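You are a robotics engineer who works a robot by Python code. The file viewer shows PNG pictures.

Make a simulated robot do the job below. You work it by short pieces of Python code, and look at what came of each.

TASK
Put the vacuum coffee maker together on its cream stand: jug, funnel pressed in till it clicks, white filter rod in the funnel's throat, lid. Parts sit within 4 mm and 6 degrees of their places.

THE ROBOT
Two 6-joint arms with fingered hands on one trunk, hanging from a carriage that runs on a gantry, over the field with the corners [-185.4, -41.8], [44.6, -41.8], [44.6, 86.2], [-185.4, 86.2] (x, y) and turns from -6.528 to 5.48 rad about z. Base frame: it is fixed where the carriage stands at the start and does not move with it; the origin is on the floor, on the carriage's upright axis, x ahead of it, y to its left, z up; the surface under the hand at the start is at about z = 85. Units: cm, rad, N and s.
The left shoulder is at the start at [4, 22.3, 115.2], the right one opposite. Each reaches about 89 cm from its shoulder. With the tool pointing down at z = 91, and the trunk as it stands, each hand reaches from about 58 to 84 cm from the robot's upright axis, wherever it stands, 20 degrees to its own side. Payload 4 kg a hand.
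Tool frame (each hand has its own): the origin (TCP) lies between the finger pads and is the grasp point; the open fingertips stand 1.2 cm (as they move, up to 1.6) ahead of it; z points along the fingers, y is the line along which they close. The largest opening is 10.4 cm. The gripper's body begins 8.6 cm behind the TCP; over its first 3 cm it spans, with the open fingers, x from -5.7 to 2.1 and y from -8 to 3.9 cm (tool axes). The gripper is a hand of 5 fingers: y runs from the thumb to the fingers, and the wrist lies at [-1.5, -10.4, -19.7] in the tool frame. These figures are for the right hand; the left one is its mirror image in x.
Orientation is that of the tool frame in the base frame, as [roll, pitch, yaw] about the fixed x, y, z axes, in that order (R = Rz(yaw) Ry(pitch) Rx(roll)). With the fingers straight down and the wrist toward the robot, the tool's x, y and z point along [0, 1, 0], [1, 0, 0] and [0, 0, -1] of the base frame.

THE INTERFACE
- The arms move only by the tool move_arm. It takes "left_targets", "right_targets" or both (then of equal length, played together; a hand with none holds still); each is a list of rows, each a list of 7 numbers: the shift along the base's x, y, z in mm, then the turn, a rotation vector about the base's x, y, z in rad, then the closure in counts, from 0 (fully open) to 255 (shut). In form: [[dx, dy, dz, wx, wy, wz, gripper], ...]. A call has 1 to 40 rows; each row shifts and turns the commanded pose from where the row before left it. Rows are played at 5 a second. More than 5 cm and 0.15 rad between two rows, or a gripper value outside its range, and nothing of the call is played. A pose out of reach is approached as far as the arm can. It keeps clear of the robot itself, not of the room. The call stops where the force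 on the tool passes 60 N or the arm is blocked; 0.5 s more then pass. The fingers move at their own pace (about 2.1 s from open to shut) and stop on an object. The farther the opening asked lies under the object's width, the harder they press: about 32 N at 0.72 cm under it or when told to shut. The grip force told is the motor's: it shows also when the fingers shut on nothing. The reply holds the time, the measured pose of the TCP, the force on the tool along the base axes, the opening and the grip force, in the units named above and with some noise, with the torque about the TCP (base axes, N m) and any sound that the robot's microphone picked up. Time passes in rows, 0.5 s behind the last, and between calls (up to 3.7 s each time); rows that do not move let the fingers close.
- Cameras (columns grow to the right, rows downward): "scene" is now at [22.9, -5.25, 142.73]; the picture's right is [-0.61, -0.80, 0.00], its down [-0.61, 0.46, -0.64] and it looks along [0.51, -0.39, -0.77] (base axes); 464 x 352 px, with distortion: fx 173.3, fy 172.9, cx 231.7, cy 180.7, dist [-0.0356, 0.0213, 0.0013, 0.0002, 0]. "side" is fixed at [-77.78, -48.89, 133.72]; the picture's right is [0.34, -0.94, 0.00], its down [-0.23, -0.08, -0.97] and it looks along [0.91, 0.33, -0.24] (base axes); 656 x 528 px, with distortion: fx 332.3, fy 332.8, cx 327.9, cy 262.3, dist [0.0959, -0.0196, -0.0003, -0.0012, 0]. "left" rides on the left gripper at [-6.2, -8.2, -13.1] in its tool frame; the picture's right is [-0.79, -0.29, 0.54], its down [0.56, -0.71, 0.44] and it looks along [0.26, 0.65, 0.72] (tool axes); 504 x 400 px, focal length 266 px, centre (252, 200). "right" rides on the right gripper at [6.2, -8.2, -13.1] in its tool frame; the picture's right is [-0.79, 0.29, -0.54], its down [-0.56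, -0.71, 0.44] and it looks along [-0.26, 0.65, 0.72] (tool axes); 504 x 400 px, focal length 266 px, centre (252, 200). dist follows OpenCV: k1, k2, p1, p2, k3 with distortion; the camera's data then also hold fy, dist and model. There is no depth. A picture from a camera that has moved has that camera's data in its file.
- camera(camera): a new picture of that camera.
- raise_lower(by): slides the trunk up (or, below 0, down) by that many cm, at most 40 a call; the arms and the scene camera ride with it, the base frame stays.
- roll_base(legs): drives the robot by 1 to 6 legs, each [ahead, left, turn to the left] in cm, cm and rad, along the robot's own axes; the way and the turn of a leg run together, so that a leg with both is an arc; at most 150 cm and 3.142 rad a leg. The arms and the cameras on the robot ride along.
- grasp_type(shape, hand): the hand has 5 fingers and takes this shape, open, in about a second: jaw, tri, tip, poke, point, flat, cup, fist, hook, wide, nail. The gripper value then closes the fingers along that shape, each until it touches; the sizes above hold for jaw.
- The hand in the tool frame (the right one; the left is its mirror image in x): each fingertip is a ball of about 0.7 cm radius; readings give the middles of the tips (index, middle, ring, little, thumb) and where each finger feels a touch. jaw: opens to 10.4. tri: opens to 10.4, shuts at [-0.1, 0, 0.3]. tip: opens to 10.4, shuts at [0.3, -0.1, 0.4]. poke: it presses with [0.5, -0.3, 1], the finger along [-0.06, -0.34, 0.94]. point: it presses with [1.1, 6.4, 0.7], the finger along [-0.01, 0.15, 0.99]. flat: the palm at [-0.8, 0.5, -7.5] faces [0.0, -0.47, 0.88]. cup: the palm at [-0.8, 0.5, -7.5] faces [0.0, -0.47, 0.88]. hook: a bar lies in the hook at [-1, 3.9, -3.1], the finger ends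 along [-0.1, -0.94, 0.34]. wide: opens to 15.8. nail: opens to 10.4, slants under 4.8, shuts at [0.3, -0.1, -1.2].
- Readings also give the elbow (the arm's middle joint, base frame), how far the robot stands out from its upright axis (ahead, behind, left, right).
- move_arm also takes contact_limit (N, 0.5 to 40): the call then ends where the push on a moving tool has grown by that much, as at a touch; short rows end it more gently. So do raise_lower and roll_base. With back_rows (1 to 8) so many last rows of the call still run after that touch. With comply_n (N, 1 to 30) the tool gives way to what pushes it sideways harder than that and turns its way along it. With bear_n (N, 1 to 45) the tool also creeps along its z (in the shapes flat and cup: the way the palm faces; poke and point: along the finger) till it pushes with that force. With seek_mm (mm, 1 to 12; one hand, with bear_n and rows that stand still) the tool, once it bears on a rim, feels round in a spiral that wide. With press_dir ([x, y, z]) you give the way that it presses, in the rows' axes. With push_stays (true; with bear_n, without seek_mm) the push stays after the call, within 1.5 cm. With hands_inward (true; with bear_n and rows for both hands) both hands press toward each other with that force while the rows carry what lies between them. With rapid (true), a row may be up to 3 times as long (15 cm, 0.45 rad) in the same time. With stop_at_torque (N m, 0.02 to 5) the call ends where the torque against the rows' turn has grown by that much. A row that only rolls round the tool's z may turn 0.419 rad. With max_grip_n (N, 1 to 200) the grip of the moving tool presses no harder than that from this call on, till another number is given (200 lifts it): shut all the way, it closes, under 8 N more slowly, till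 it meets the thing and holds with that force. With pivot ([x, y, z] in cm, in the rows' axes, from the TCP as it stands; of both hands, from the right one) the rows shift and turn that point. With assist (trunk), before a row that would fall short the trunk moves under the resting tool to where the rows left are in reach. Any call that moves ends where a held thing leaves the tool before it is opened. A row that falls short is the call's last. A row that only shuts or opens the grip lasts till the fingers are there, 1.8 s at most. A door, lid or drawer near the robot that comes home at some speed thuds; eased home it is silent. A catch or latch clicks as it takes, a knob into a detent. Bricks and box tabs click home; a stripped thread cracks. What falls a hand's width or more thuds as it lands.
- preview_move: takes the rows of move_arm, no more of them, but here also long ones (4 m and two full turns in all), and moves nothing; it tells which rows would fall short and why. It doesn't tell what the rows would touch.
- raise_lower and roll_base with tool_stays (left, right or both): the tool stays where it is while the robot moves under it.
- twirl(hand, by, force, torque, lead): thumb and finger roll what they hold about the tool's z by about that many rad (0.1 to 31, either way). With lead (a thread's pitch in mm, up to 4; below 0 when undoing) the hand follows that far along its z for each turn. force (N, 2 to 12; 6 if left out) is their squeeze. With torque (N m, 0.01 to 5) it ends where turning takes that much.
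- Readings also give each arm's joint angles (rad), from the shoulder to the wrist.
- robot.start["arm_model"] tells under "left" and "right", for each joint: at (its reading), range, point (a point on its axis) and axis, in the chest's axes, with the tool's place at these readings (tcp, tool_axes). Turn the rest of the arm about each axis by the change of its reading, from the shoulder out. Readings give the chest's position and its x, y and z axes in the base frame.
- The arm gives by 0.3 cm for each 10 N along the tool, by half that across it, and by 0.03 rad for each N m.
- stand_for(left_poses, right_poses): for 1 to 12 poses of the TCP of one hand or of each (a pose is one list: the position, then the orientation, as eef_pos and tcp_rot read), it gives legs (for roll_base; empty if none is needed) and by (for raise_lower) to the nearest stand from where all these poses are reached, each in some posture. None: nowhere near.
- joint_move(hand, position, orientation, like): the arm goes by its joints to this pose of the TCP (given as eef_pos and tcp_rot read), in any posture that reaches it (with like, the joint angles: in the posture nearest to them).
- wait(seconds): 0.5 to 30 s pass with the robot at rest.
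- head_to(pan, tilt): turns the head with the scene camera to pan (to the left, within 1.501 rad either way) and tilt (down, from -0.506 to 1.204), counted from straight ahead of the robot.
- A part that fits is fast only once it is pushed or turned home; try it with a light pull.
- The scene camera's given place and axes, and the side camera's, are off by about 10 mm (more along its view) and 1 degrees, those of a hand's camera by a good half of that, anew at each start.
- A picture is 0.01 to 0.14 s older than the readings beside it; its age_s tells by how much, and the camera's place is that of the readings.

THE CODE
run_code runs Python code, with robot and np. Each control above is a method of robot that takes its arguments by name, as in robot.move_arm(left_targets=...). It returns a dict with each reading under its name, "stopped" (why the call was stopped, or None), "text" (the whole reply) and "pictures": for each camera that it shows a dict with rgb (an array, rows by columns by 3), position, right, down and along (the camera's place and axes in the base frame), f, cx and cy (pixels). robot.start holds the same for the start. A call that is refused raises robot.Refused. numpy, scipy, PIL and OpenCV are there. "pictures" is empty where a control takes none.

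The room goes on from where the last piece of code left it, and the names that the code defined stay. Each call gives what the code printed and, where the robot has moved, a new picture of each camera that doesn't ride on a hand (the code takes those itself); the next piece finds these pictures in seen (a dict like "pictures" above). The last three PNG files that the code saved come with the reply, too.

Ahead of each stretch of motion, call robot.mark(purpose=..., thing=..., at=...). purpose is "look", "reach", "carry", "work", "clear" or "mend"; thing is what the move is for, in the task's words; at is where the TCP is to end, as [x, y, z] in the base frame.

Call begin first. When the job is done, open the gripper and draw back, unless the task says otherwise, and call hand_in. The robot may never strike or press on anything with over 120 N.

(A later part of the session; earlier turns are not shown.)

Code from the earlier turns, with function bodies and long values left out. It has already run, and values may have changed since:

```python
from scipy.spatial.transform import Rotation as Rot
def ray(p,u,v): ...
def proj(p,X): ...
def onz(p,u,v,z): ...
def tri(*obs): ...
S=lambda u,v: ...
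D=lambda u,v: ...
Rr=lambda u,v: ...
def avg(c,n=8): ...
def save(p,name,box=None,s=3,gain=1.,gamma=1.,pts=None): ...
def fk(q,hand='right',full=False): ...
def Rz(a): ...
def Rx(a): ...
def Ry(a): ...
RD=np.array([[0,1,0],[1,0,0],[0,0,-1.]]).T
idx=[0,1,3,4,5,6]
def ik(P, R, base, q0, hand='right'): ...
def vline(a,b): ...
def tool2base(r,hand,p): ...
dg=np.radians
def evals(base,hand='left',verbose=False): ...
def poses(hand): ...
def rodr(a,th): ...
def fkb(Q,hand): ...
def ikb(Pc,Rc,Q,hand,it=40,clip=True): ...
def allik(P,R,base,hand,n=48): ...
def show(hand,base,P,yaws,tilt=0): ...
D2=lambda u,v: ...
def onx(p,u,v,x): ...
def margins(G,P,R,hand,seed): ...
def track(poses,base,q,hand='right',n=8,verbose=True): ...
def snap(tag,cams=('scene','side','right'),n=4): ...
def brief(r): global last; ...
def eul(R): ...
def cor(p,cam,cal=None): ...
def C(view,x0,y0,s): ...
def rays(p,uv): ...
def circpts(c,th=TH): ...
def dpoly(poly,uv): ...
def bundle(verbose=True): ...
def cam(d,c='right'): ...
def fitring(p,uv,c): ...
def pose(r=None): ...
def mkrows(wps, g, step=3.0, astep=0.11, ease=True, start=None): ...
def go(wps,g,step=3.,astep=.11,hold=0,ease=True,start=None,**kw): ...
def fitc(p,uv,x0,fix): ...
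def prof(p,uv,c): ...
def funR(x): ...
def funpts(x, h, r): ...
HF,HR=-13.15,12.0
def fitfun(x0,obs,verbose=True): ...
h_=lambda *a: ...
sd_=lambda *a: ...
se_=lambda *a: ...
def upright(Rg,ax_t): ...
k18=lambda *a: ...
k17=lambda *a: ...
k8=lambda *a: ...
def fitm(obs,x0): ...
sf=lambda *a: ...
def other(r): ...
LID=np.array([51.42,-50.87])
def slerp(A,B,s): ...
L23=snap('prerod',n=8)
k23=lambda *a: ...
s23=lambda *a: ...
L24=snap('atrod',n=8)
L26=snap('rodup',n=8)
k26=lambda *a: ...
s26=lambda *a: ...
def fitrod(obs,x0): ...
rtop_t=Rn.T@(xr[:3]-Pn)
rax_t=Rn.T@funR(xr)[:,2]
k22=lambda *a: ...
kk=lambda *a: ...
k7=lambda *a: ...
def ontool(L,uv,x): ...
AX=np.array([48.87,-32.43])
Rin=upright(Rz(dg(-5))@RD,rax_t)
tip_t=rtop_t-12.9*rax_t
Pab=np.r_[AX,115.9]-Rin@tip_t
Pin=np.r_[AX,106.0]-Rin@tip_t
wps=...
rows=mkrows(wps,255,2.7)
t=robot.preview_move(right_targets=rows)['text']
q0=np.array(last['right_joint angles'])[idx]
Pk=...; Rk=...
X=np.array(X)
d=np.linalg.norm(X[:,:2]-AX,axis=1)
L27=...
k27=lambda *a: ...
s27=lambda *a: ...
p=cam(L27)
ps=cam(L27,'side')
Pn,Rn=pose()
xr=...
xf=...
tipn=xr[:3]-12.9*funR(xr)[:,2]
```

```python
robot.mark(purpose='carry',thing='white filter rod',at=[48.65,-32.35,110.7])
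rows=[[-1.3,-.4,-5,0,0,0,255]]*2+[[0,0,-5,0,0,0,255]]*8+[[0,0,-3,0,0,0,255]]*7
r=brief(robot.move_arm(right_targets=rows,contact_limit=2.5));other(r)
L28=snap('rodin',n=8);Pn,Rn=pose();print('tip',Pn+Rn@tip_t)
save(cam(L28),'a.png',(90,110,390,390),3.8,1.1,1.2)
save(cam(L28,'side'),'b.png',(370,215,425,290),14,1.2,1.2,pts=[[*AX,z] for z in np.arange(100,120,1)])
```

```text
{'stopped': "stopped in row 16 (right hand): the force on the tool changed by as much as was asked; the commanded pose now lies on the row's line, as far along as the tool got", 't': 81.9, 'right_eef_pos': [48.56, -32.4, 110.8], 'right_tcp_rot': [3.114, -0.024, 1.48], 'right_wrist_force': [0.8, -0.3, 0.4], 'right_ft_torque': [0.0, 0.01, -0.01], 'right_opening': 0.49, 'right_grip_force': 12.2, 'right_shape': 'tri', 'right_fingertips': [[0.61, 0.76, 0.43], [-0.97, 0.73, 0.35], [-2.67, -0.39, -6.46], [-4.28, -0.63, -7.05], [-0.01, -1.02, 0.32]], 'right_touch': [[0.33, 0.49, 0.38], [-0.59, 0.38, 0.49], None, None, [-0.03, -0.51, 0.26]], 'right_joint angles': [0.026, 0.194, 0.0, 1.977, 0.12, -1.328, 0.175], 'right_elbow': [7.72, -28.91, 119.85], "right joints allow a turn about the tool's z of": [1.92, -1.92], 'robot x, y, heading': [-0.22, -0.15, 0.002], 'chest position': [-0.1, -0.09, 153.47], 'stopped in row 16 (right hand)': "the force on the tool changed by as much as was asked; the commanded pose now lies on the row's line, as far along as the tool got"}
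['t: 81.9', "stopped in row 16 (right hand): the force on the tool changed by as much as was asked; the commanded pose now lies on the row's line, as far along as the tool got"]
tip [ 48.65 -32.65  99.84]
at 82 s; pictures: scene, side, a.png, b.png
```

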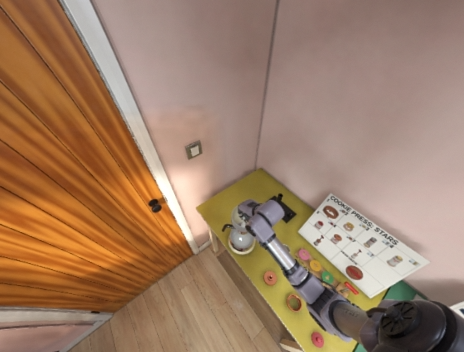

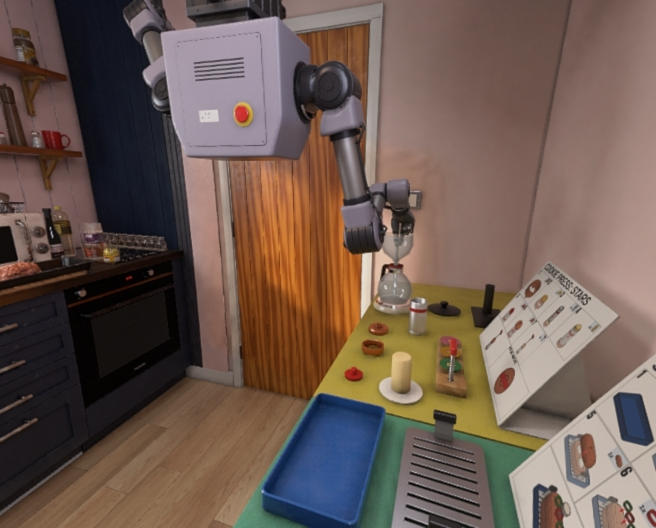

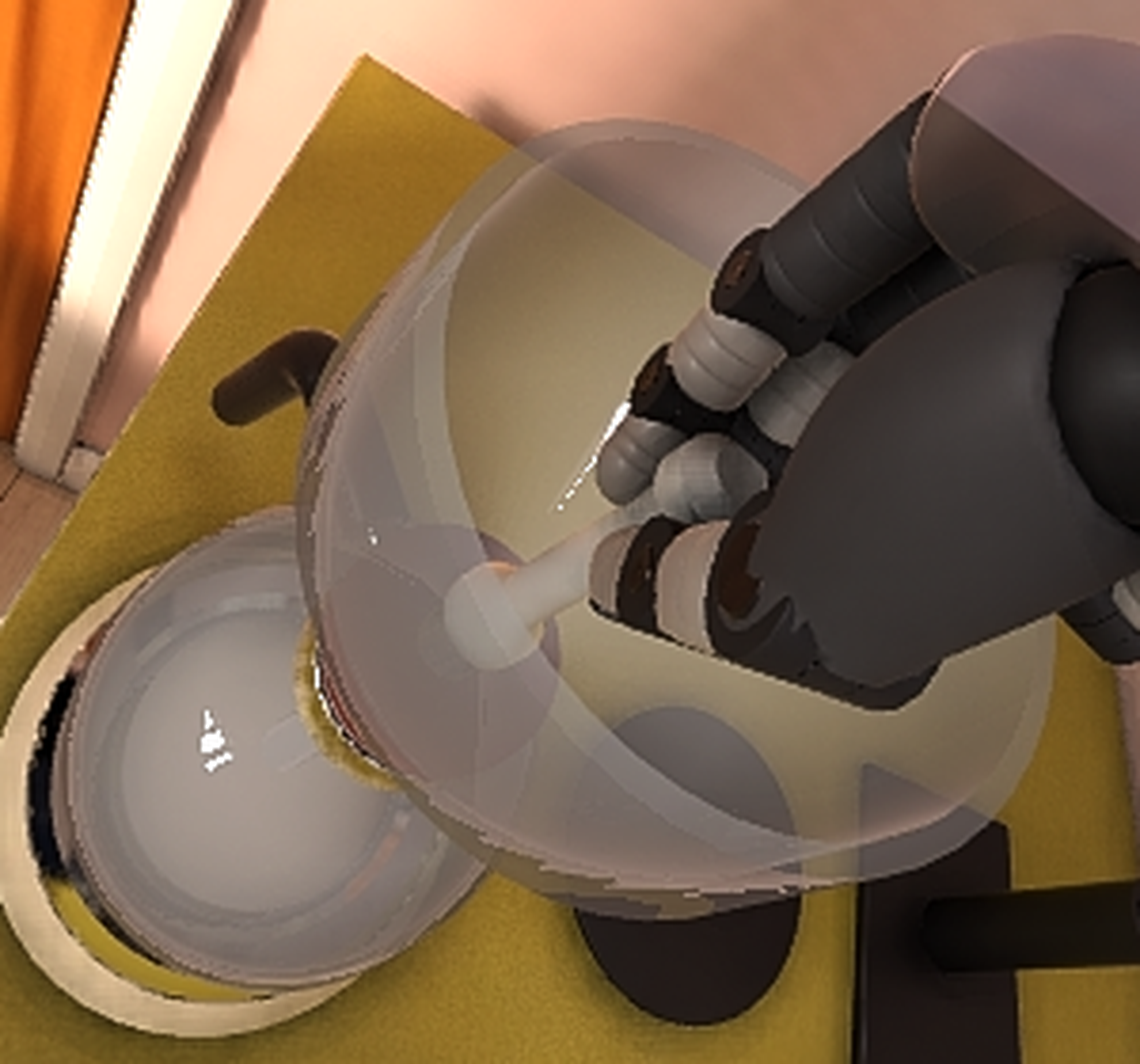

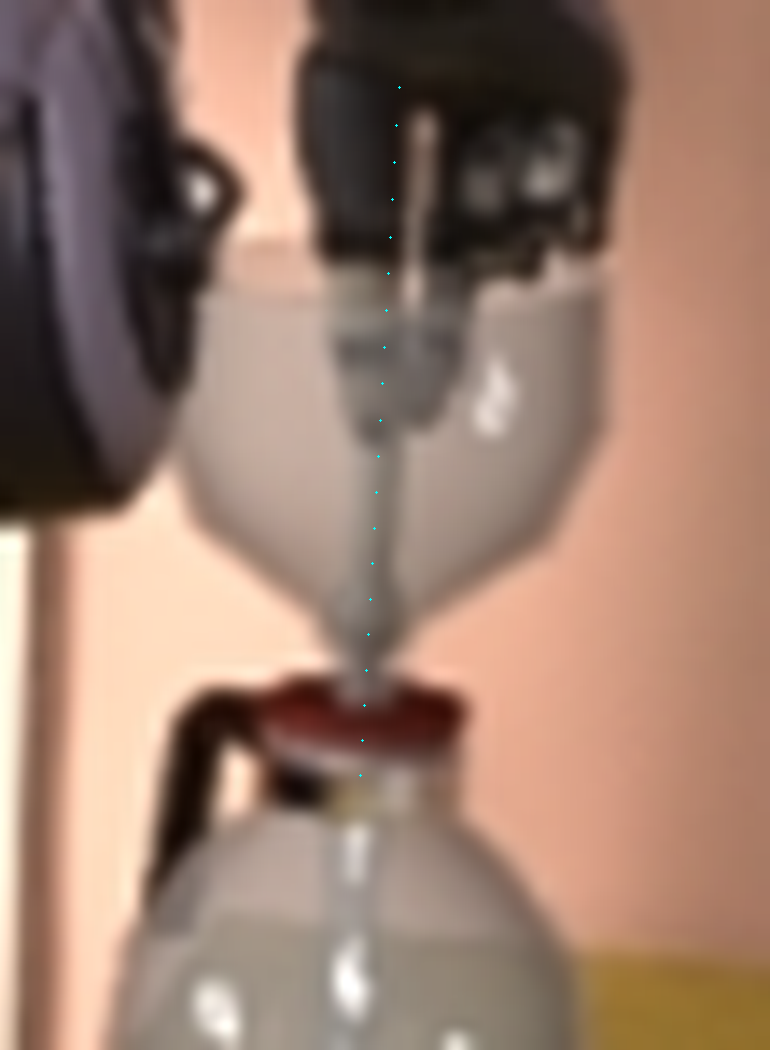

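```python
robot.mark(purpose='clear',thing='white filter rod',at=[48.6,-32.4,118])
r=brief(robot.move_arm(right_targets=[[0,0,0,0,0,0,165]]));other(r)
L29=snap('rodfree',n=4)
save(cam(L29),'c.png',(90,110,390,390),3.8,1.1,1.2)
if last['right_opening']>3:
    r=go([(pose()[0]+[0,0,7],pose()[1])],165,1.8);other(r)
L30=snap('rodout',n=8)
save(cam(L30),'a.png',(90,150,350,370),4.5,1.1,1.2,pts=[[48.65,-32.4,z] for z in np.arange(102,113.1,1)])
save(cam(L30,'side'),'b.png',(370,215,425,290),14,1.2,1.2,pts=[[*AX,z] for z in np.arange(100,120,1)])
```

```text
{'stopped': None, 't': 83.6, 'right_eef_pos': [48.52, -32.39, 110.77], 'right_tcp_rot': [3.114, -0.024, 1.48], 'right_wrist_force': [-0.8, 0.7, -0.1], 'right_mean force': [-0.22, 0.04, 0.4], 'right_ft_torque': [-0.02, 0.0, 0.01], 'right_opening': 3.62, 'right_grip_force': 0.0, 'right_shape': 'tri', 'right_fingertips': [[0.81, 2.59, 0.42], [-0.98, 2.61, 0.41], [-2.57, -0.77, -5.66], [-4.26, -1.05, -6.19], [-0.04, -2.55, 0.29]], 'right_touch': [None, [-1.26, 5.79, -3.2], None, None, None], 'right_joint angles': [0.026, 0.194, 0.0, 1.977, 0.12, -1.326, 0.173], 'right_elbow': [7.72, -28.91, 119.85], "right joints allow a turn about the tool's z of": [1.92, -1.92], 'robot x, y, heading': [-0.22, -0.15, 0.002], 'chest position': [-0.11, -0.09, 153.48]}
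['t: 83.6']
{'stopped': None, 't': 85.2, 'right_eef_pos': [48.44, -32.37, 117.99], 'right_tcp_rot': [3.114, -0.024, 1.48], 'right_wrist_force': [-0.8, 0.9, 0.2], 'right_ft_torque': [0.01, 0.03, -0.02], 'right_opening': 3.64, 'right_grip_force': 0.0, 'right_shape': 'tri', 'right_fingertips': [[0.81, 2.59, 0.42], [-0.97, 2.56, 0.42], [-2.57, -0.77, -5.66], [-4.26, -1.05, -6.19], [-0.04, -2.55, 0.29]], 'right_joint angles': [0.106, 0.237, 0.0, 2.122, 0.162, -1.548, 0.209], 'right_elbow': [10.75, -30.27, 120.53], "right joints allow a turn about the tool's z of": [1.571, -1.745], 'robot x, y, heading': [-0.22, -0.15, 0.002], 'chest position': [-0.1, -0.09, 153.48]}
['t: 85.2']
at 85 s; pictures: scene, side, c.png, a.png, b.png
```

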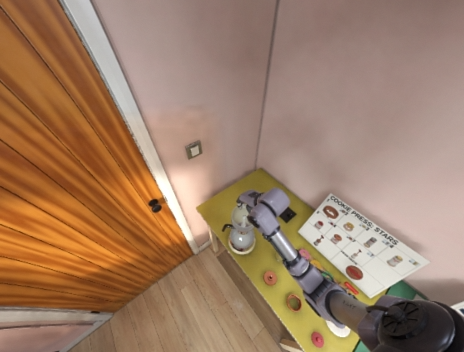

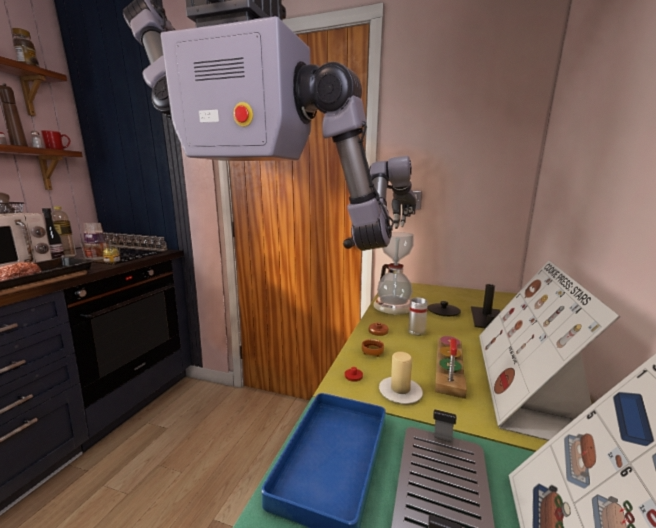

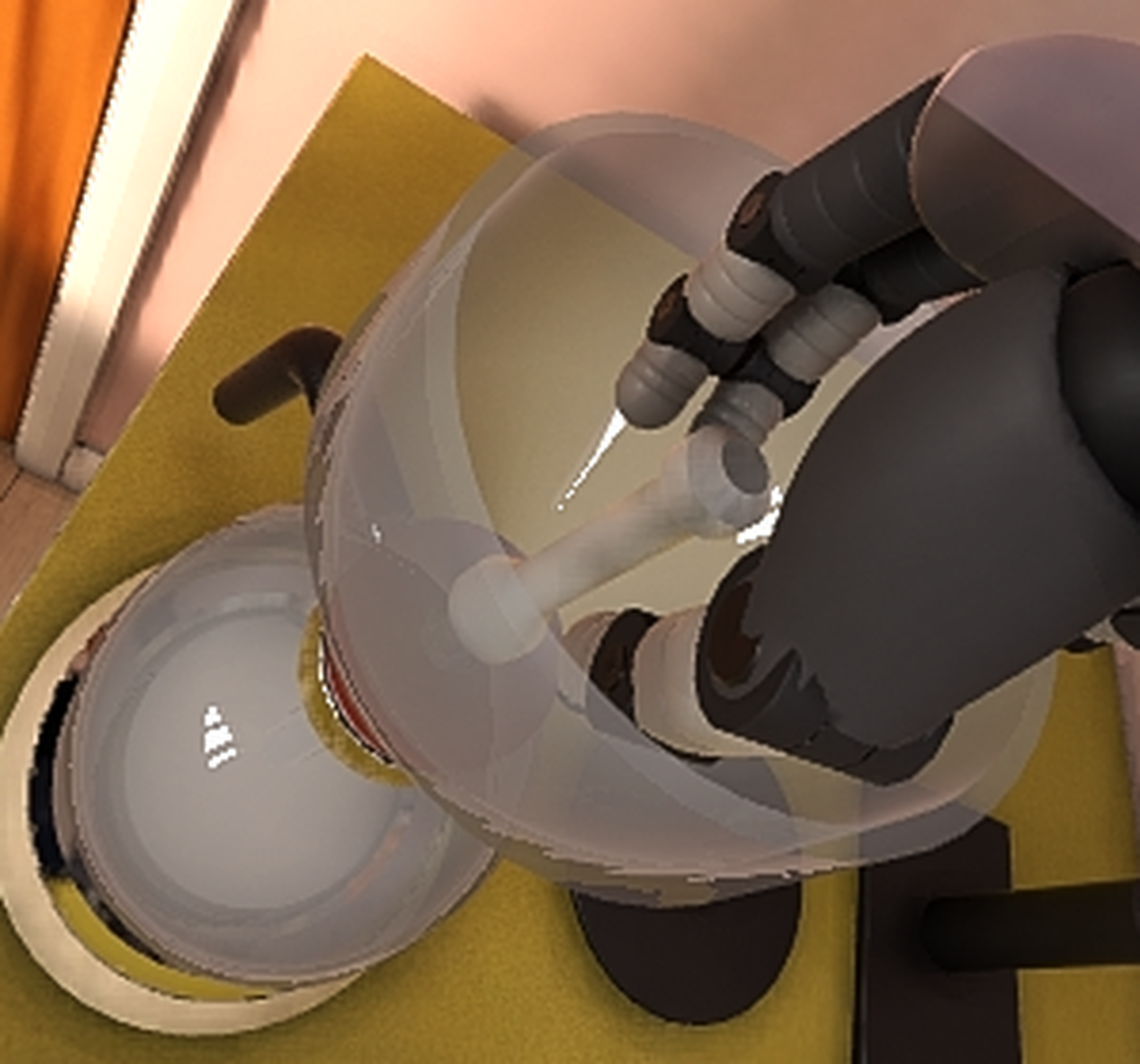

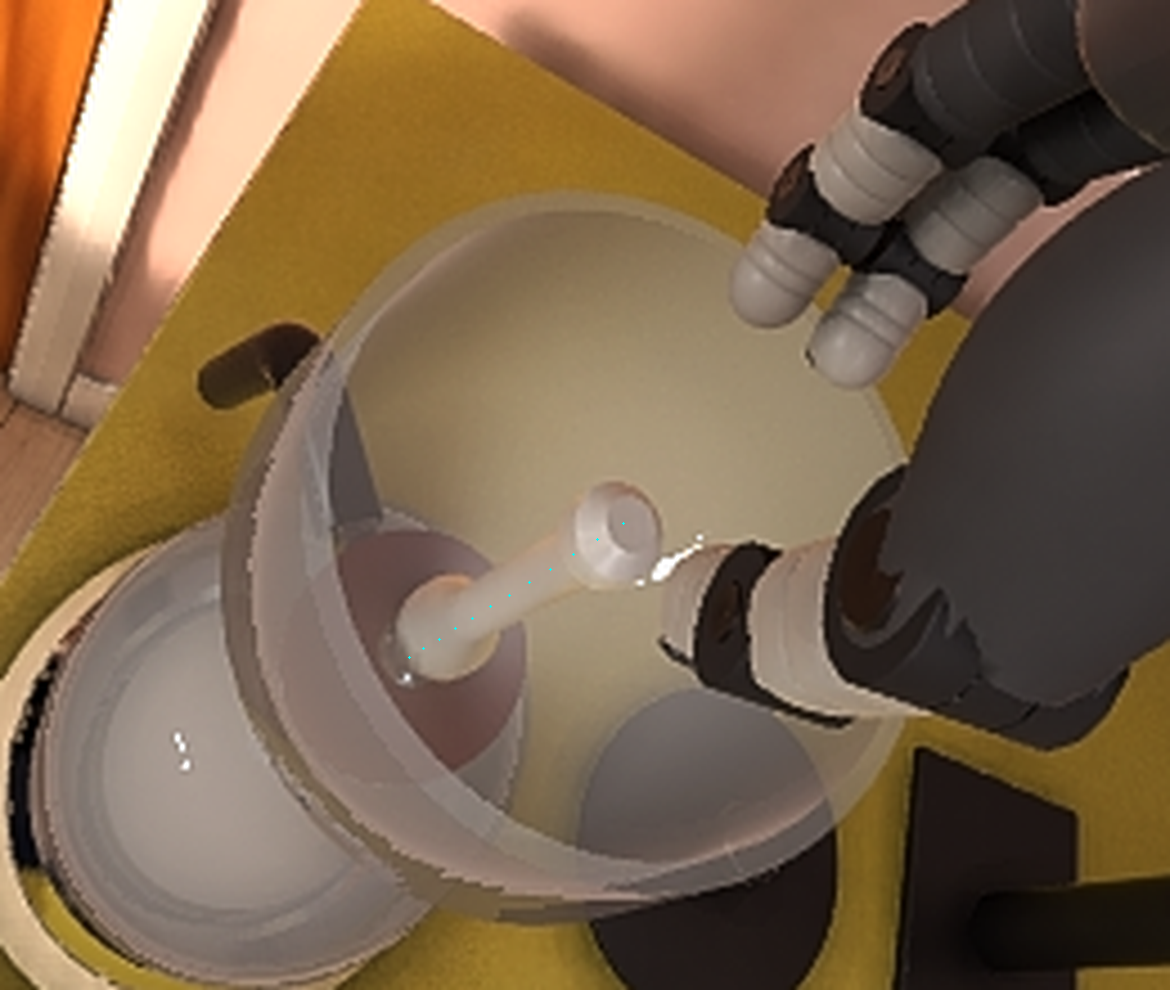

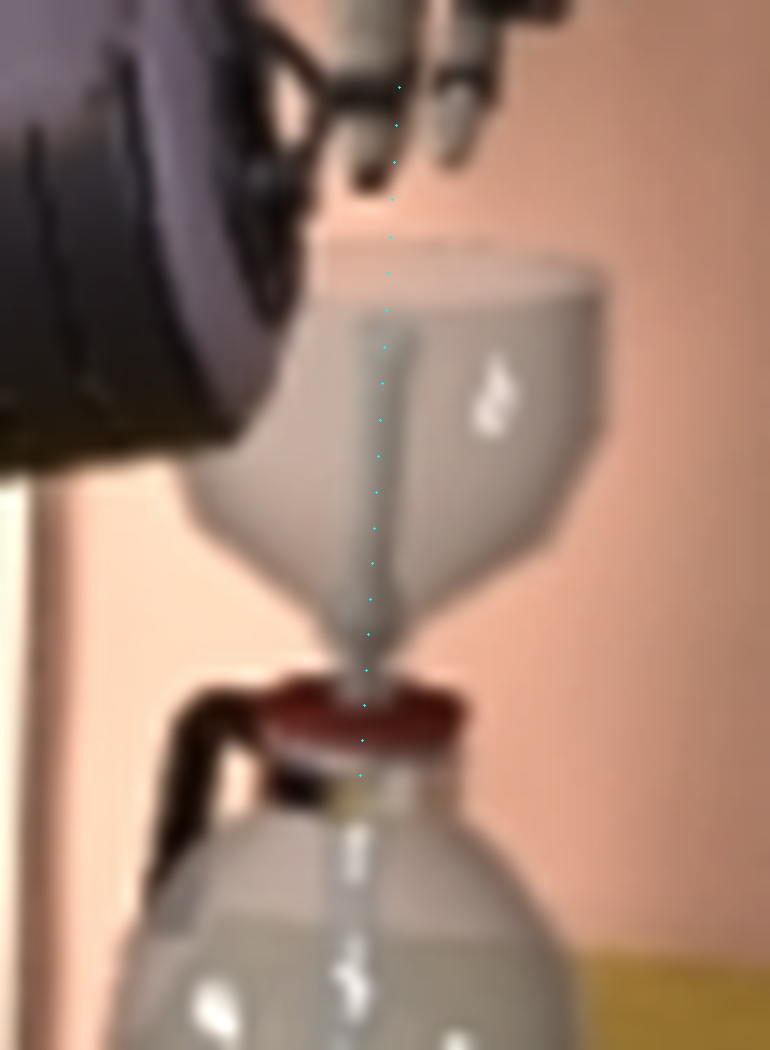

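```python
p=cam(L30);ps=cam(L30,'side');s30=lambda *a:C('',370,215,14)(*a)[1]
xf=fitfun([*AX,102.1,0,0],[(p,'c',(0,2.89,k27(527,650,405,530,480,555,505,725,458,772)),1),(p,'c',(HR,5.8,k27(575,191,690,213,400,255,905,460,905,715,830,830,690,888,540,868,310,500)),1),(ps,'pt',(-.25,s30(365,712)),1)])
xr=fitrod([(p,0,k27(628,525),1),(p,-8.5,k27(449,628),1),(ps,0,s30(388,322),1),(ps,-8.5,s30(366,625),1)],[48.7,-32.4,112.8,0,0])
def clear(P,R,q,base=(-.1,-.1,153.5)):
    Q,e,pts=ikb(np.array(P)-base,R,q[None],'right',40,clip=False);_,_,pts,axs=fkb(Q,'right');W=pts[0]+base;A=axs[0]
    fe=W[3]+A[3]*((W[4]-W[3])@A[3]);a6=(W[4]-fe)/np.linalg.norm(W[4]-fe)
    segs=[(W[2],fe,5.2),(fe,W[4]+a6*1,6.),(W[4],P+R@[-1.5,0,-8],5),(P+R@[6.5,-8.6,-13.5],P+R@[0,-8,-15],2.6),(P+R@[0,-3,-8],P+R@[0,-3,0],1.5)]
    out=[]
    for a,b,rad in segs:
        X=a+np.linspace(0,1,15)[:,None]*(b-a);d=np.maximum(np.linalg.norm(X[:,:2]-AX,axis=1)-6.6,0);dz=np.maximum(X[:,2]-114.3,0)
        out.append(np.hypot(d,dz).min()-rad)
    return Q[0],e[0],np.array(out)
q0=np.array(last['right_joint angles'])[idx]
for yaw in (-25,0,10,20,30):
    q=q0
    for z in (112,100,93,88):
        q,e,c=clear(np.r_[LID,z],Rz(dg(yaw))@RD,q);print(yaw,z,q,'err %.2f'%e,'clear',c)
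save(cam(L30),'a.png',(60,250,240,390),6,1.1,1.3)
save(cam(L23),'b.png',(0,150,110,290),7,1.4,.6)
save(cam(L30,'side'),'c.png',(420,290,470,325),20,1.5,.7)
```

```text
flange [ 48.73 -32.33 102.36] tilt deg [ 0.14 -0.05] foot [ 48.74 -32.3   89.21] res 1.0
top [ 48.77 -32.58 112.78] tilt [ 0.9  -0.64] tip [ 48.91 -32.38  99.88] res [-0.  -0.  -0.1 -0.   0.2 -0.2  0.2  0. ]
-25 112 [ 0.13  0.6   1.67  0.3  -1.21  0.52] err 0.00 clear [11.28 10.48  9.46  8.91  9.07]
-25 100 [ 0.15  0.44  1.32  0.19 -0.89  0.43] err 0.00 clear [1.19 0.39 5.94 0.06 9.07]
-25 93 [ 0.23  0.37  1.01  0.15 -0.66  0.37] err 0.00 clear [-0.3  -1.1   5.54  0.06  9.07]
-25 88 [ 0.36  0.32  0.66  0.14 -0.43  0.3 ] err 0.00 clear [-0.49 -1.29  5.54  0.06  9.07]
0 112 [ 0.11  0.74  1.64  0.71 -1.09  0.05] err 0.00 clear [14.39 13.59  9.66 10.5  10.35]
0 100 [ 0.17  0.55  1.3   0.65 -0.87 -0.19] err 0.00 clear [ 5.56  4.76  8.34  4.19 10.35]
0 93 [ 0.27  0.46  0.98  0.7  -0.7  -0.4 ] err 0.00 clear [ 3.57  2.77  8.34  4.19 10.35]
0 88 [ 0.46  0.42  0.57  0.89 -0.54 -0.73] err 0.00 clear [ 3.96  3.34  8.34  4.19 10.35]
10 112 [ 0.14  0.78  1.6   0.88 -1.09 -0.17] err 0.00 clear [15.8  15.    9.67 11.56 10.87]
10 100 [ 0.2   0.58  1.25  0.83 -0.91 -0.45] err 0.00 clear [ 7.38  6.58  8.51  6.06 10.87]
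10 93 [ 0.32  0.5   0.91  0.9  -0.76 -0.7 ] err 0.00 clear [ 5.48  4.68  8.51  6.06 10.87]
10 88 [ 0.73  0.45  0.11  1.23 -0.6  -1.35] err 3.74 clear [ 5.78  6.39  8.49  6.06 10.87]
20 112 [ 0.18  0.8   1.54  1.03 -1.13 -0.41] err 0.00 clear [17.22 16.42  9.64 12.77 11.37]
20 100 [ 0.26  0.6   1.18  0.99 -0.97 -0.71] err 0.00 clear [ 9.17  8.37  8.48  7.93 11.37]
20 93 [ 0.41  0.52  0.78  1.05 -0.85 -1.01] err 0.00 clear [ 7.33  6.73  8.48  7.93 11.37]
20 88 [ 0.3   0.46  0.89  1.02 -0.8  -0.94] err 1.96 clear [ 4.47  3.67  8.27  7.93 11.37]
30 112 [ 0.24  0.8   1.46  1.15 -1.21 -0.64] err 0.00 clear [18.57 17.77  9.57 14.07 11.84]
30 100 [ 0.33  0.61  1.07  1.09 -1.07 -0.96] err 0.00 clear [10.84 10.04  8.41  9.75 11.84]
30 93 [ 0.58  0.52  0.5   1.15 -0.94 -1.36] err 0.00 clear [ 8.86  9.02  8.41  9.75 11.84]
30 88 [ 0.44  0.48  0.66  1.14 -0.91 -1.29] err 4.63 clear [ 6.05  5.65  8.41  9.75 11.84]
at 85 s; pictures: a.png, b.png, c.png
```

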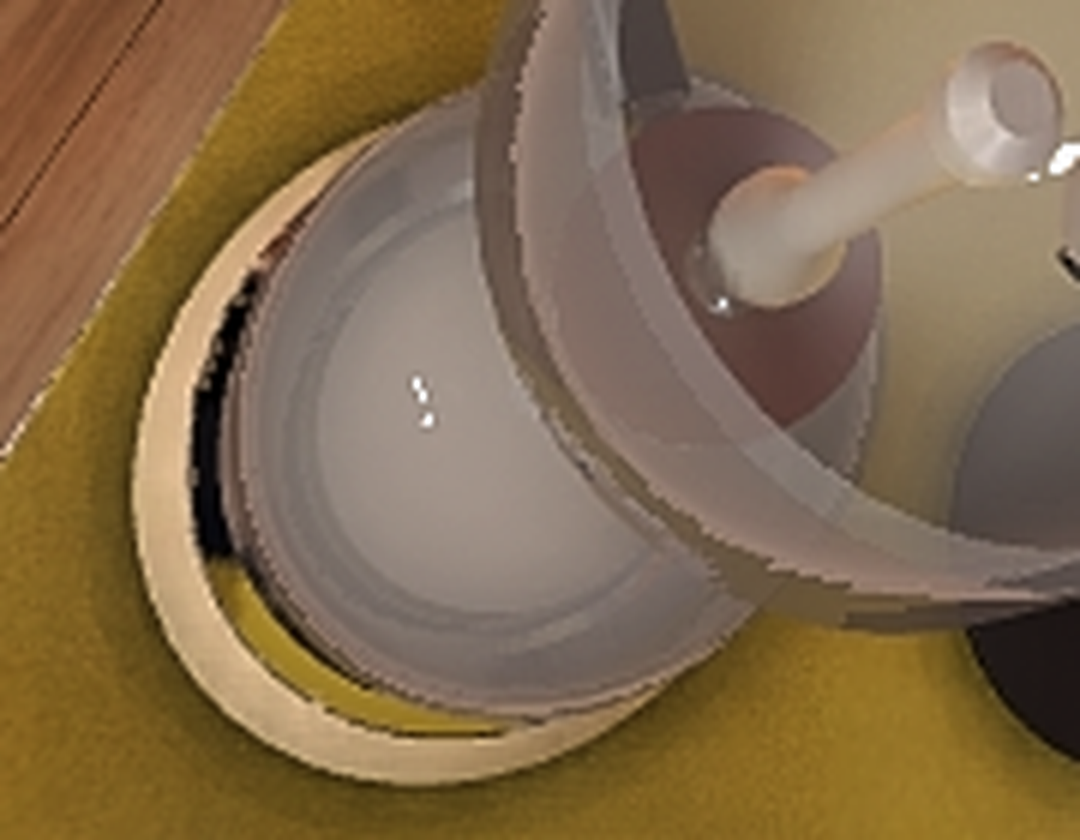

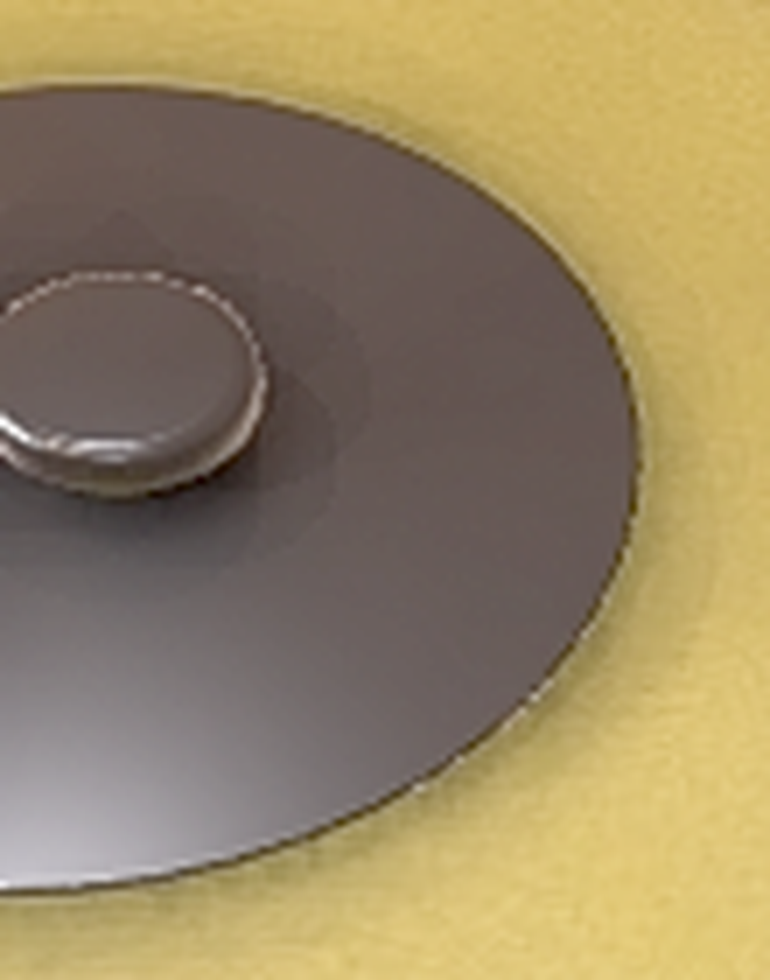

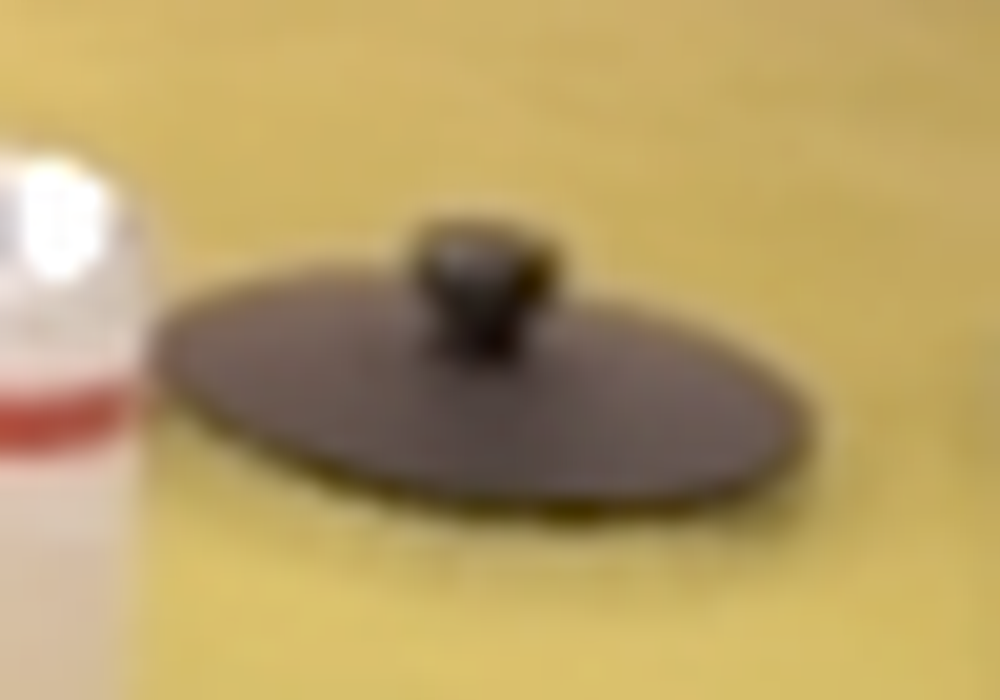

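```python
k30=lambda *a:C('',60,250,6)(*a)[1]
rc=fitc(cam(L30),k30(192,450,205,555,250,650,330,712,420,738,205,360,260,255),c if len(c)==4 else [48.85,-32.37,87.09,7.],[2,3]);jc=fitc(cam(L30),k30(317,420,340,310,400,245,465,215,345,525,420,595,500,613,580,597,645,555),[48.6,-32.3,87.85,4.52],[2]);print(rc,jc,(jc[0]-rc[0])[:2])
print(prof(cam(L30,'side'),C('',420,290,20)(413,262,562,275,420,300,550,310,440,330,527,335,445,355,525,360,155,355,815,432)[1],LID))
kb=lambda *a:C('',0,150,7)(*a)[1]
print('lid',fitc(cam(L23),kb(100,85,380,135,560,265,640,450,560,680,350,820,50,890),[*LID,85.88,5.98],[2]),'knob',fitc(cam(L23),kb(110,272,210,295,266,380,15,310),[*LID,88.45,1.4],[0,1]))
LID=np.array([51.42,-50.87]);Rl=Rz(dg(1))@RD;Pn,Rn=pose()
wps=[([50.2,-45,117.6],slerp(Rn,Rl,.7)),([51.3,-51.2,108],Rl),([*LID,92.5],Rl)]
rows=mkrows(wps,(165,120),2.8);Pk,Rk=Pn.copy(),Rn.copy();q=q0;cl=[]
for row in rows:
    Pk=Pk+np.array(row[:3])/10;Rk=Rot.from_rotvec(row[3:6]).as_matrix()@Rk;q,e,c_=clear(Pk,Rk,q);cl.append(c_)
print(np.min(cl,0))
robot.mark(purpose='reach',thing='lid',at=[51.4,-50.9,88])
if np.min(cl)>1.5:
    r=go(wps,(165,120),2.8);other(r)
    L31=snap('prelid',n=8)
    save(cam(L31),'a.png',(70,130,370,390),3.6,1.3,.7,pts=np.r_[circpts([*LID,85.88,5.98])[::6],circpts([*LID,88.45,1.42])[::12]])
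```

```text
(array([ 48.77, -32.33,  87.09,   7.  ]), np.float64(0.6)) (array([ 48.95, -32.43,  87.85,   4.75]), np.float64(1.2)) [ 0.18 -0.09]
[[ 1.25 87.94]
 [-1.4  88.06]
 [ 1.07 87.19]
 [-1.24 87.32]
 [ 0.67 86.64]
 [-0.88 86.76]
 [ 0.54 86.15]
 [-0.88 86.26]
 [ 5.78 85.47]
 [-6.   85.67]]
lid (array([ 51.44, -50.99,  85.88,   5.99]), np.float64(1.1)) knob (array([ 51.42, -50.87,  88.25,   1.54]), np.float64(1.3))
[3.76 2.96 6.62 4.37 2.08]
{'stopped': None, 't': 89.4, 'right_eef_pos': [51.72, -50.58, 92.5], 'right_tcp_rot': [-3.14, -0.004, 1.591], 'right_wrist_force': [0.4, -0.6, 0.1], 'right_ft_torque': [-0.01, -0.01, -0.03], 'right_opening': 5.41, 'right_grip_force': 0.1, 'right_shape': 'tri', 'right_fingertips': [[0.92, 3.34, 0.41], [-0.93, 3.41, 0.43], [-2.57, -0.77, -5.66], [-4.26, -1.05, -6.19], [-0.01, -3.59, 0.27]], 'right_joint angles': [0.291, 0.463, 0.0, 0.944, 0.738, -0.695, -0.452], 'right_elbow': [15.63, -37.62, 124.51], "right joints allow a turn about the tool's z of": [1.745, -0.349], 'robot x, y, heading': [-0.22, -0.15, 0.002], 'chest position': [-0.09, -0.08, 153.48]}
['t: 89.4']
at 89 s; pictures: scene, side, a.png
```

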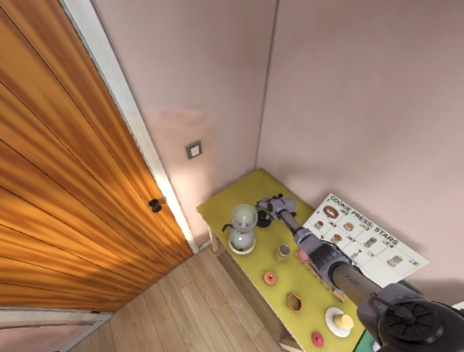

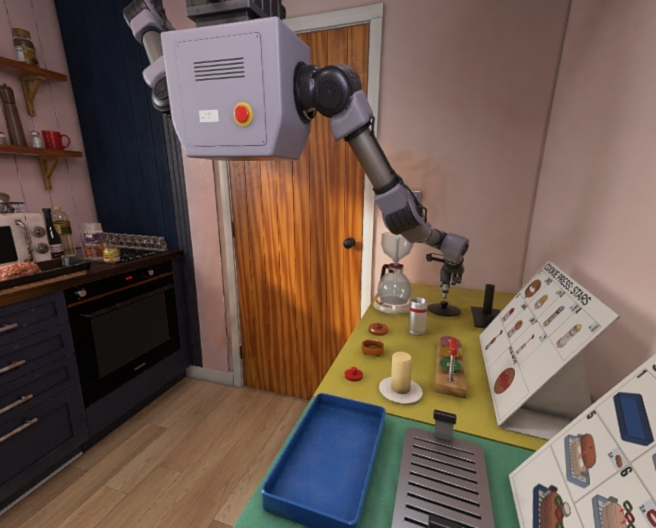

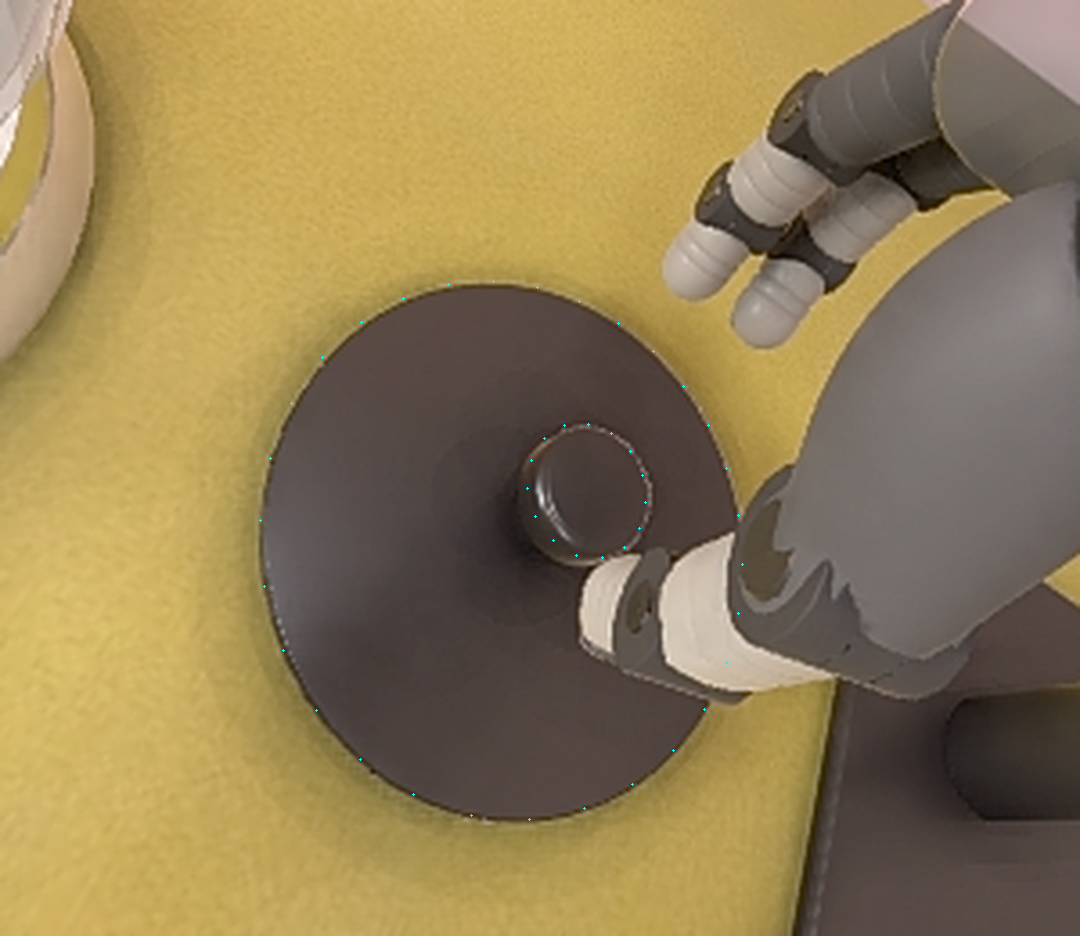

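```python
LID=np.array([51.41,-50.92]);Pg=np.r_[LID,88.15]-Rl@np.array([-.1,.08,0])
r=go([(Pg+[0,0,1.8],Rl),(Pg,Rl)],(120,140),1.1)
print(Pg,(np.r_[LID,87.8]-pose()[0])@pose()[1])
d=Pg-pose()[0]
r=brief(robot.move_arm(right_targets=([[*map(float,d*10),0,0,0,152]] if np.linalg.norm(d)>.18 else [])+[[0,0,0,0,0,0,255],[0,0,0,0,0,0,255]],max_grip_n=16));other(r)
L32=snap('lidheld',n=6)
save(cam(L32),'a.png',(70,130,370,390),3.6,1.3,.7,pts=np.r_[circpts([*LID,85.88,5.98])[::6]])
save(cam(L32,'side'),'b.png',(415,260,475,325),15,1.4,.7)
```

```text
{'stopped': None, 't': 91.0, 'right_eef_pos': [51.21, -51.15, 88.03], 'right_tcp_rot': [-3.14, -0.002, 1.591], 'right_wrist_force': [0.2, 0.1, 0.7], 'right_ft_torque': [-0.03, -0.01, 0.0], 'right_opening': 4.69, 'right_grip_force': 0.1, 'right_shape': 'tri', 'right_fingertips': [[0.81, 3.09, 0.39], [-1.04, 3.1, 0.39], [-2.57, -0.77, -5.66], [-4.26, -1.05, -6.19], [-0.01, -3.18, 0.31]], 'right_joint angles': [0.457, 0.431, 0.0, 0.569, 0.92, -0.559, -0.768], 'right_elbow': [20.51, -36.78, 126.7], "right joints allow a turn about the tool's z of": [0.0, 0.0], 'robot x, y, heading': [-0.22, -0.15, 0.002], 'chest position': [-0.1, -0.09, 153.48]}
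[ 51.33 -50.82  88.15] [0.23 0.2  0.23]
{'stopped': None, 't': 93.2, 'right_eef_pos': [51.34, -50.92, 88.21], 'right_tcp_rot': [-3.14, -0.001, 1.587], 'right_wrist_force': [-0.5, -0.9, 0.0], 'right_mean force': [-0.07, 0.14, 0.11], 'right_ft_torque': [0.01, -0.01, 0.0], 'right_opening': 2.13, 'right_grip_force': 11.9, 'right_shape': 'tri', 'right_fingertips': [[0.68, 1.71, 0.4], [-1.01, 1.75, 0.27], [-2.55, -0.77, -5.88], [-4.21, -0.98, -6.57], [-0.04, -1.92, 0.3]], 'right_touch': [[0.63, 1.34, 0.37], [-0.7, 1.3, 0.26], None, None, [0.01, -1.34, 0.27]], 'right_joint angles': [0.442, 0.428, 0.0, 0.599, 0.895, -0.564, -0.735], 'right_elbow': [19.89, -36.55, 126.41], "right joints allow a turn about the tool's z of": [0.0, 0.0], 'robot x, y, heading': [-0.22, -0.15, 0.002], 'chest position': [-0.1, -0.09, 153.48]}
['t: 93.2']
at 93 s; pictures: scene, side, a.png, b.png
```

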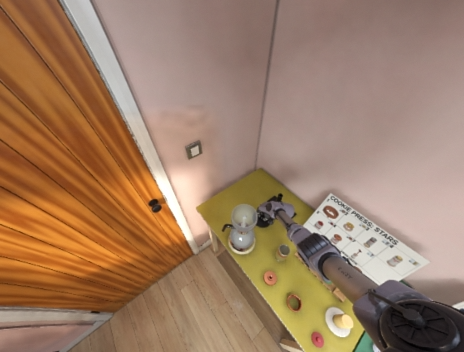

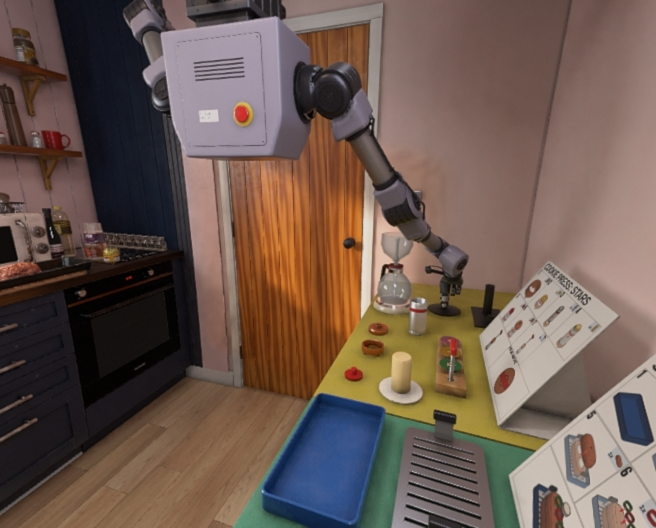

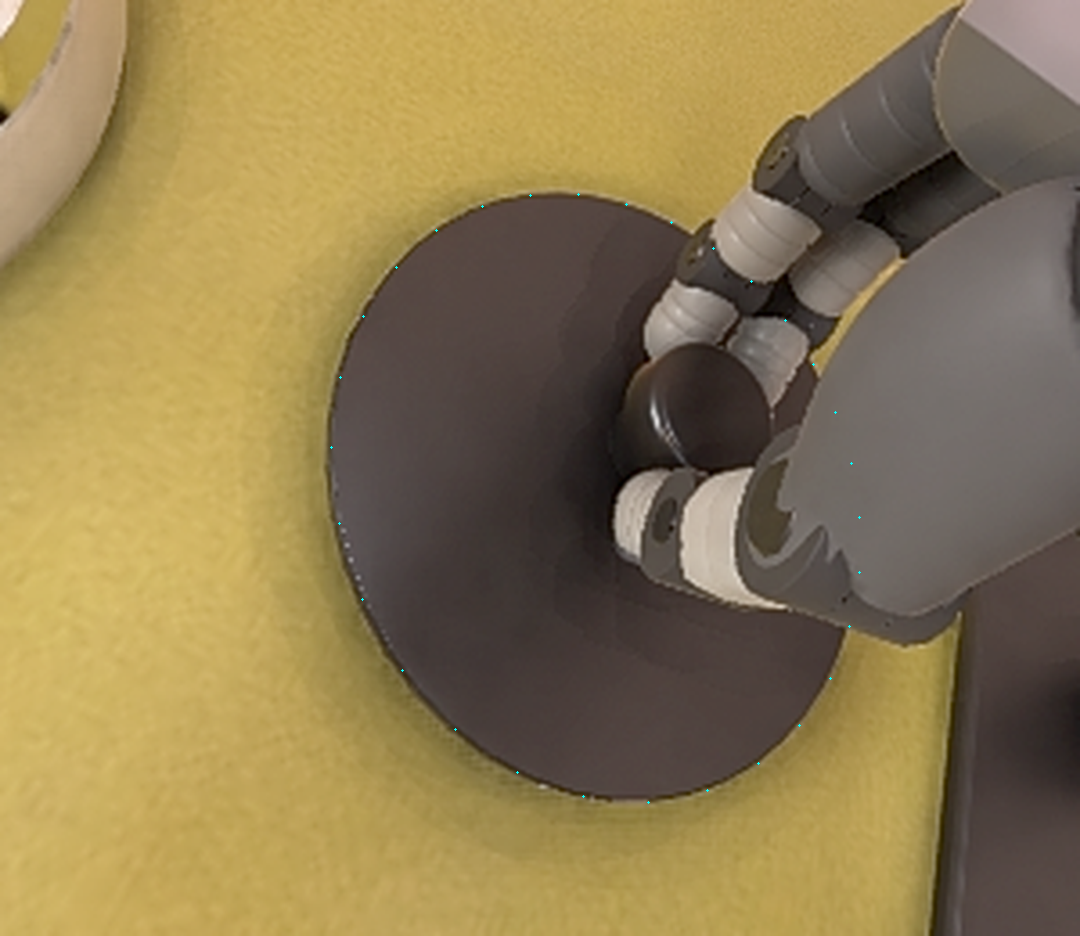

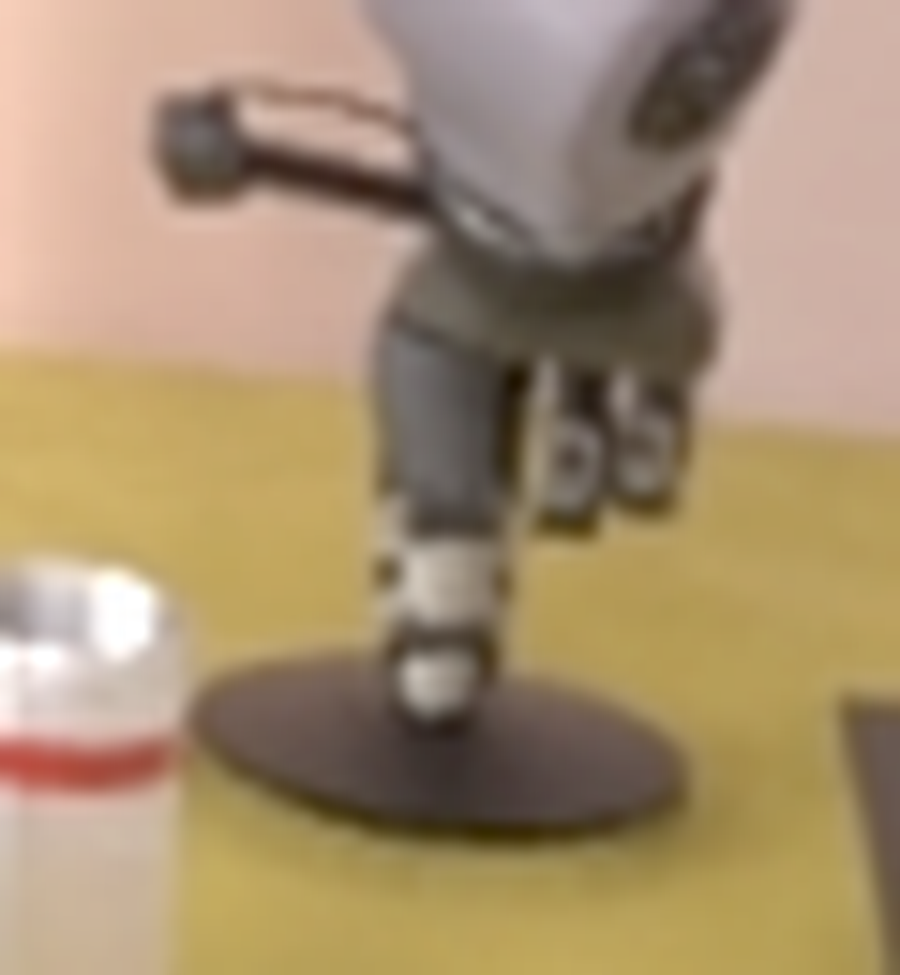

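```python
Pn,Rn=pose();lid_t=Rn.T@(np.r_[LID,85.88]-Pn);print(lid_t)
AX=np.array([48.73,-32.36]);Rl2=Rz(dg(-3))@RD
Pab=np.r_[AX,116.9]-Rl2@lid_t
wps=[(Pn+[0,-.2,10],Rn),([51.2,-50.6,113],Rn),([50.4,-45,119.5],slerp(Rn,Rl2,.5)),(Pab+[.3,-3,.4],Rl2),(Pab,Rl2)]
rows=mkrows(wps,255,2.8);Pk,Rk=Pn.copy(),Rn.copy();X=[]
for row in rows:
    Pk=Pk+np.array(row[:3])/10;Rk=Rot.from_rotvec(row[3:6]).as_matrix()@Rk;X.append(Pk+Rk@lid_t)
X=np.array(X);d=np.linalg.norm(X[:,:2]-AX,axis=1);print(len(rows),X[d<14.5,2].min())
robot.mark(purpose='carry',thing='lid',at=[48.7,-32.3,116.8])
if X[d<14.5,2].min()>116.5:
    r=go(wps,255,2.8,hold=1);other(r)
    L33=snap('lidabove',n=8);Pn,Rn=pose();lc=Pn+Rn@lid_t;print(lc)
    save(cam(L33),'a.png',(70,130,370,390),3.6,1.2,.9,pts=np.r_[circpts([*lc,5.98])[::6],circpts([*AX,114.3,5.8])[::6]])
    save(cam(L33,'side'),'b.png',(370,205,425,280),14,1.2,1.,pts=[[*AX,z] for z in np.arange(100,120,1)])
```

```text
[-0.    0.07  2.33]
22 116.9
{'stopped': None, 't': 98.3, 'right_eef_pos': [48.52, -32.14, 119.09], 'right_tcp_rot': [3.14, 0.0, 1.517], 'right_wrist_force': [0.0, -0.4, -1.6], 'right_ft_torque': [0.0, 0.0, 0.03], 'right_opening': 1.97, 'right_grip_force': 15.2, 'right_shape': 'tri', 'right_fingertips': [[0.68, 1.71, 0.4], [-0.95, 1.55, 0.4], [-2.68, -0.55, -6.54], [-4.35, -0.64, -7.08], [-0.04, -1.92, 0.3]], 'right_touch': [[0.54, 1.34, 0.47], [-0.67, 1.22, 0.35], None, None, [0.0, -1.37, 0.21]], 'right_joint angles': [0.154, 0.223, 0.0, 2.128, 0.164, -1.627, 0.159], 'right_elbow': [12.17, -29.87, 120.76], "right joints allow a turn about the tool's z of": [1.571, -1.571], 'robot x, y, heading': [-0.22, -0.15, 0.002], 'chest position': [-0.11, -0.08, 153.48]}
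['t: 98.3']
[ 48.6  -32.15 116.76]
at 98 s; pictures: scene, side, a.png, b.png
```

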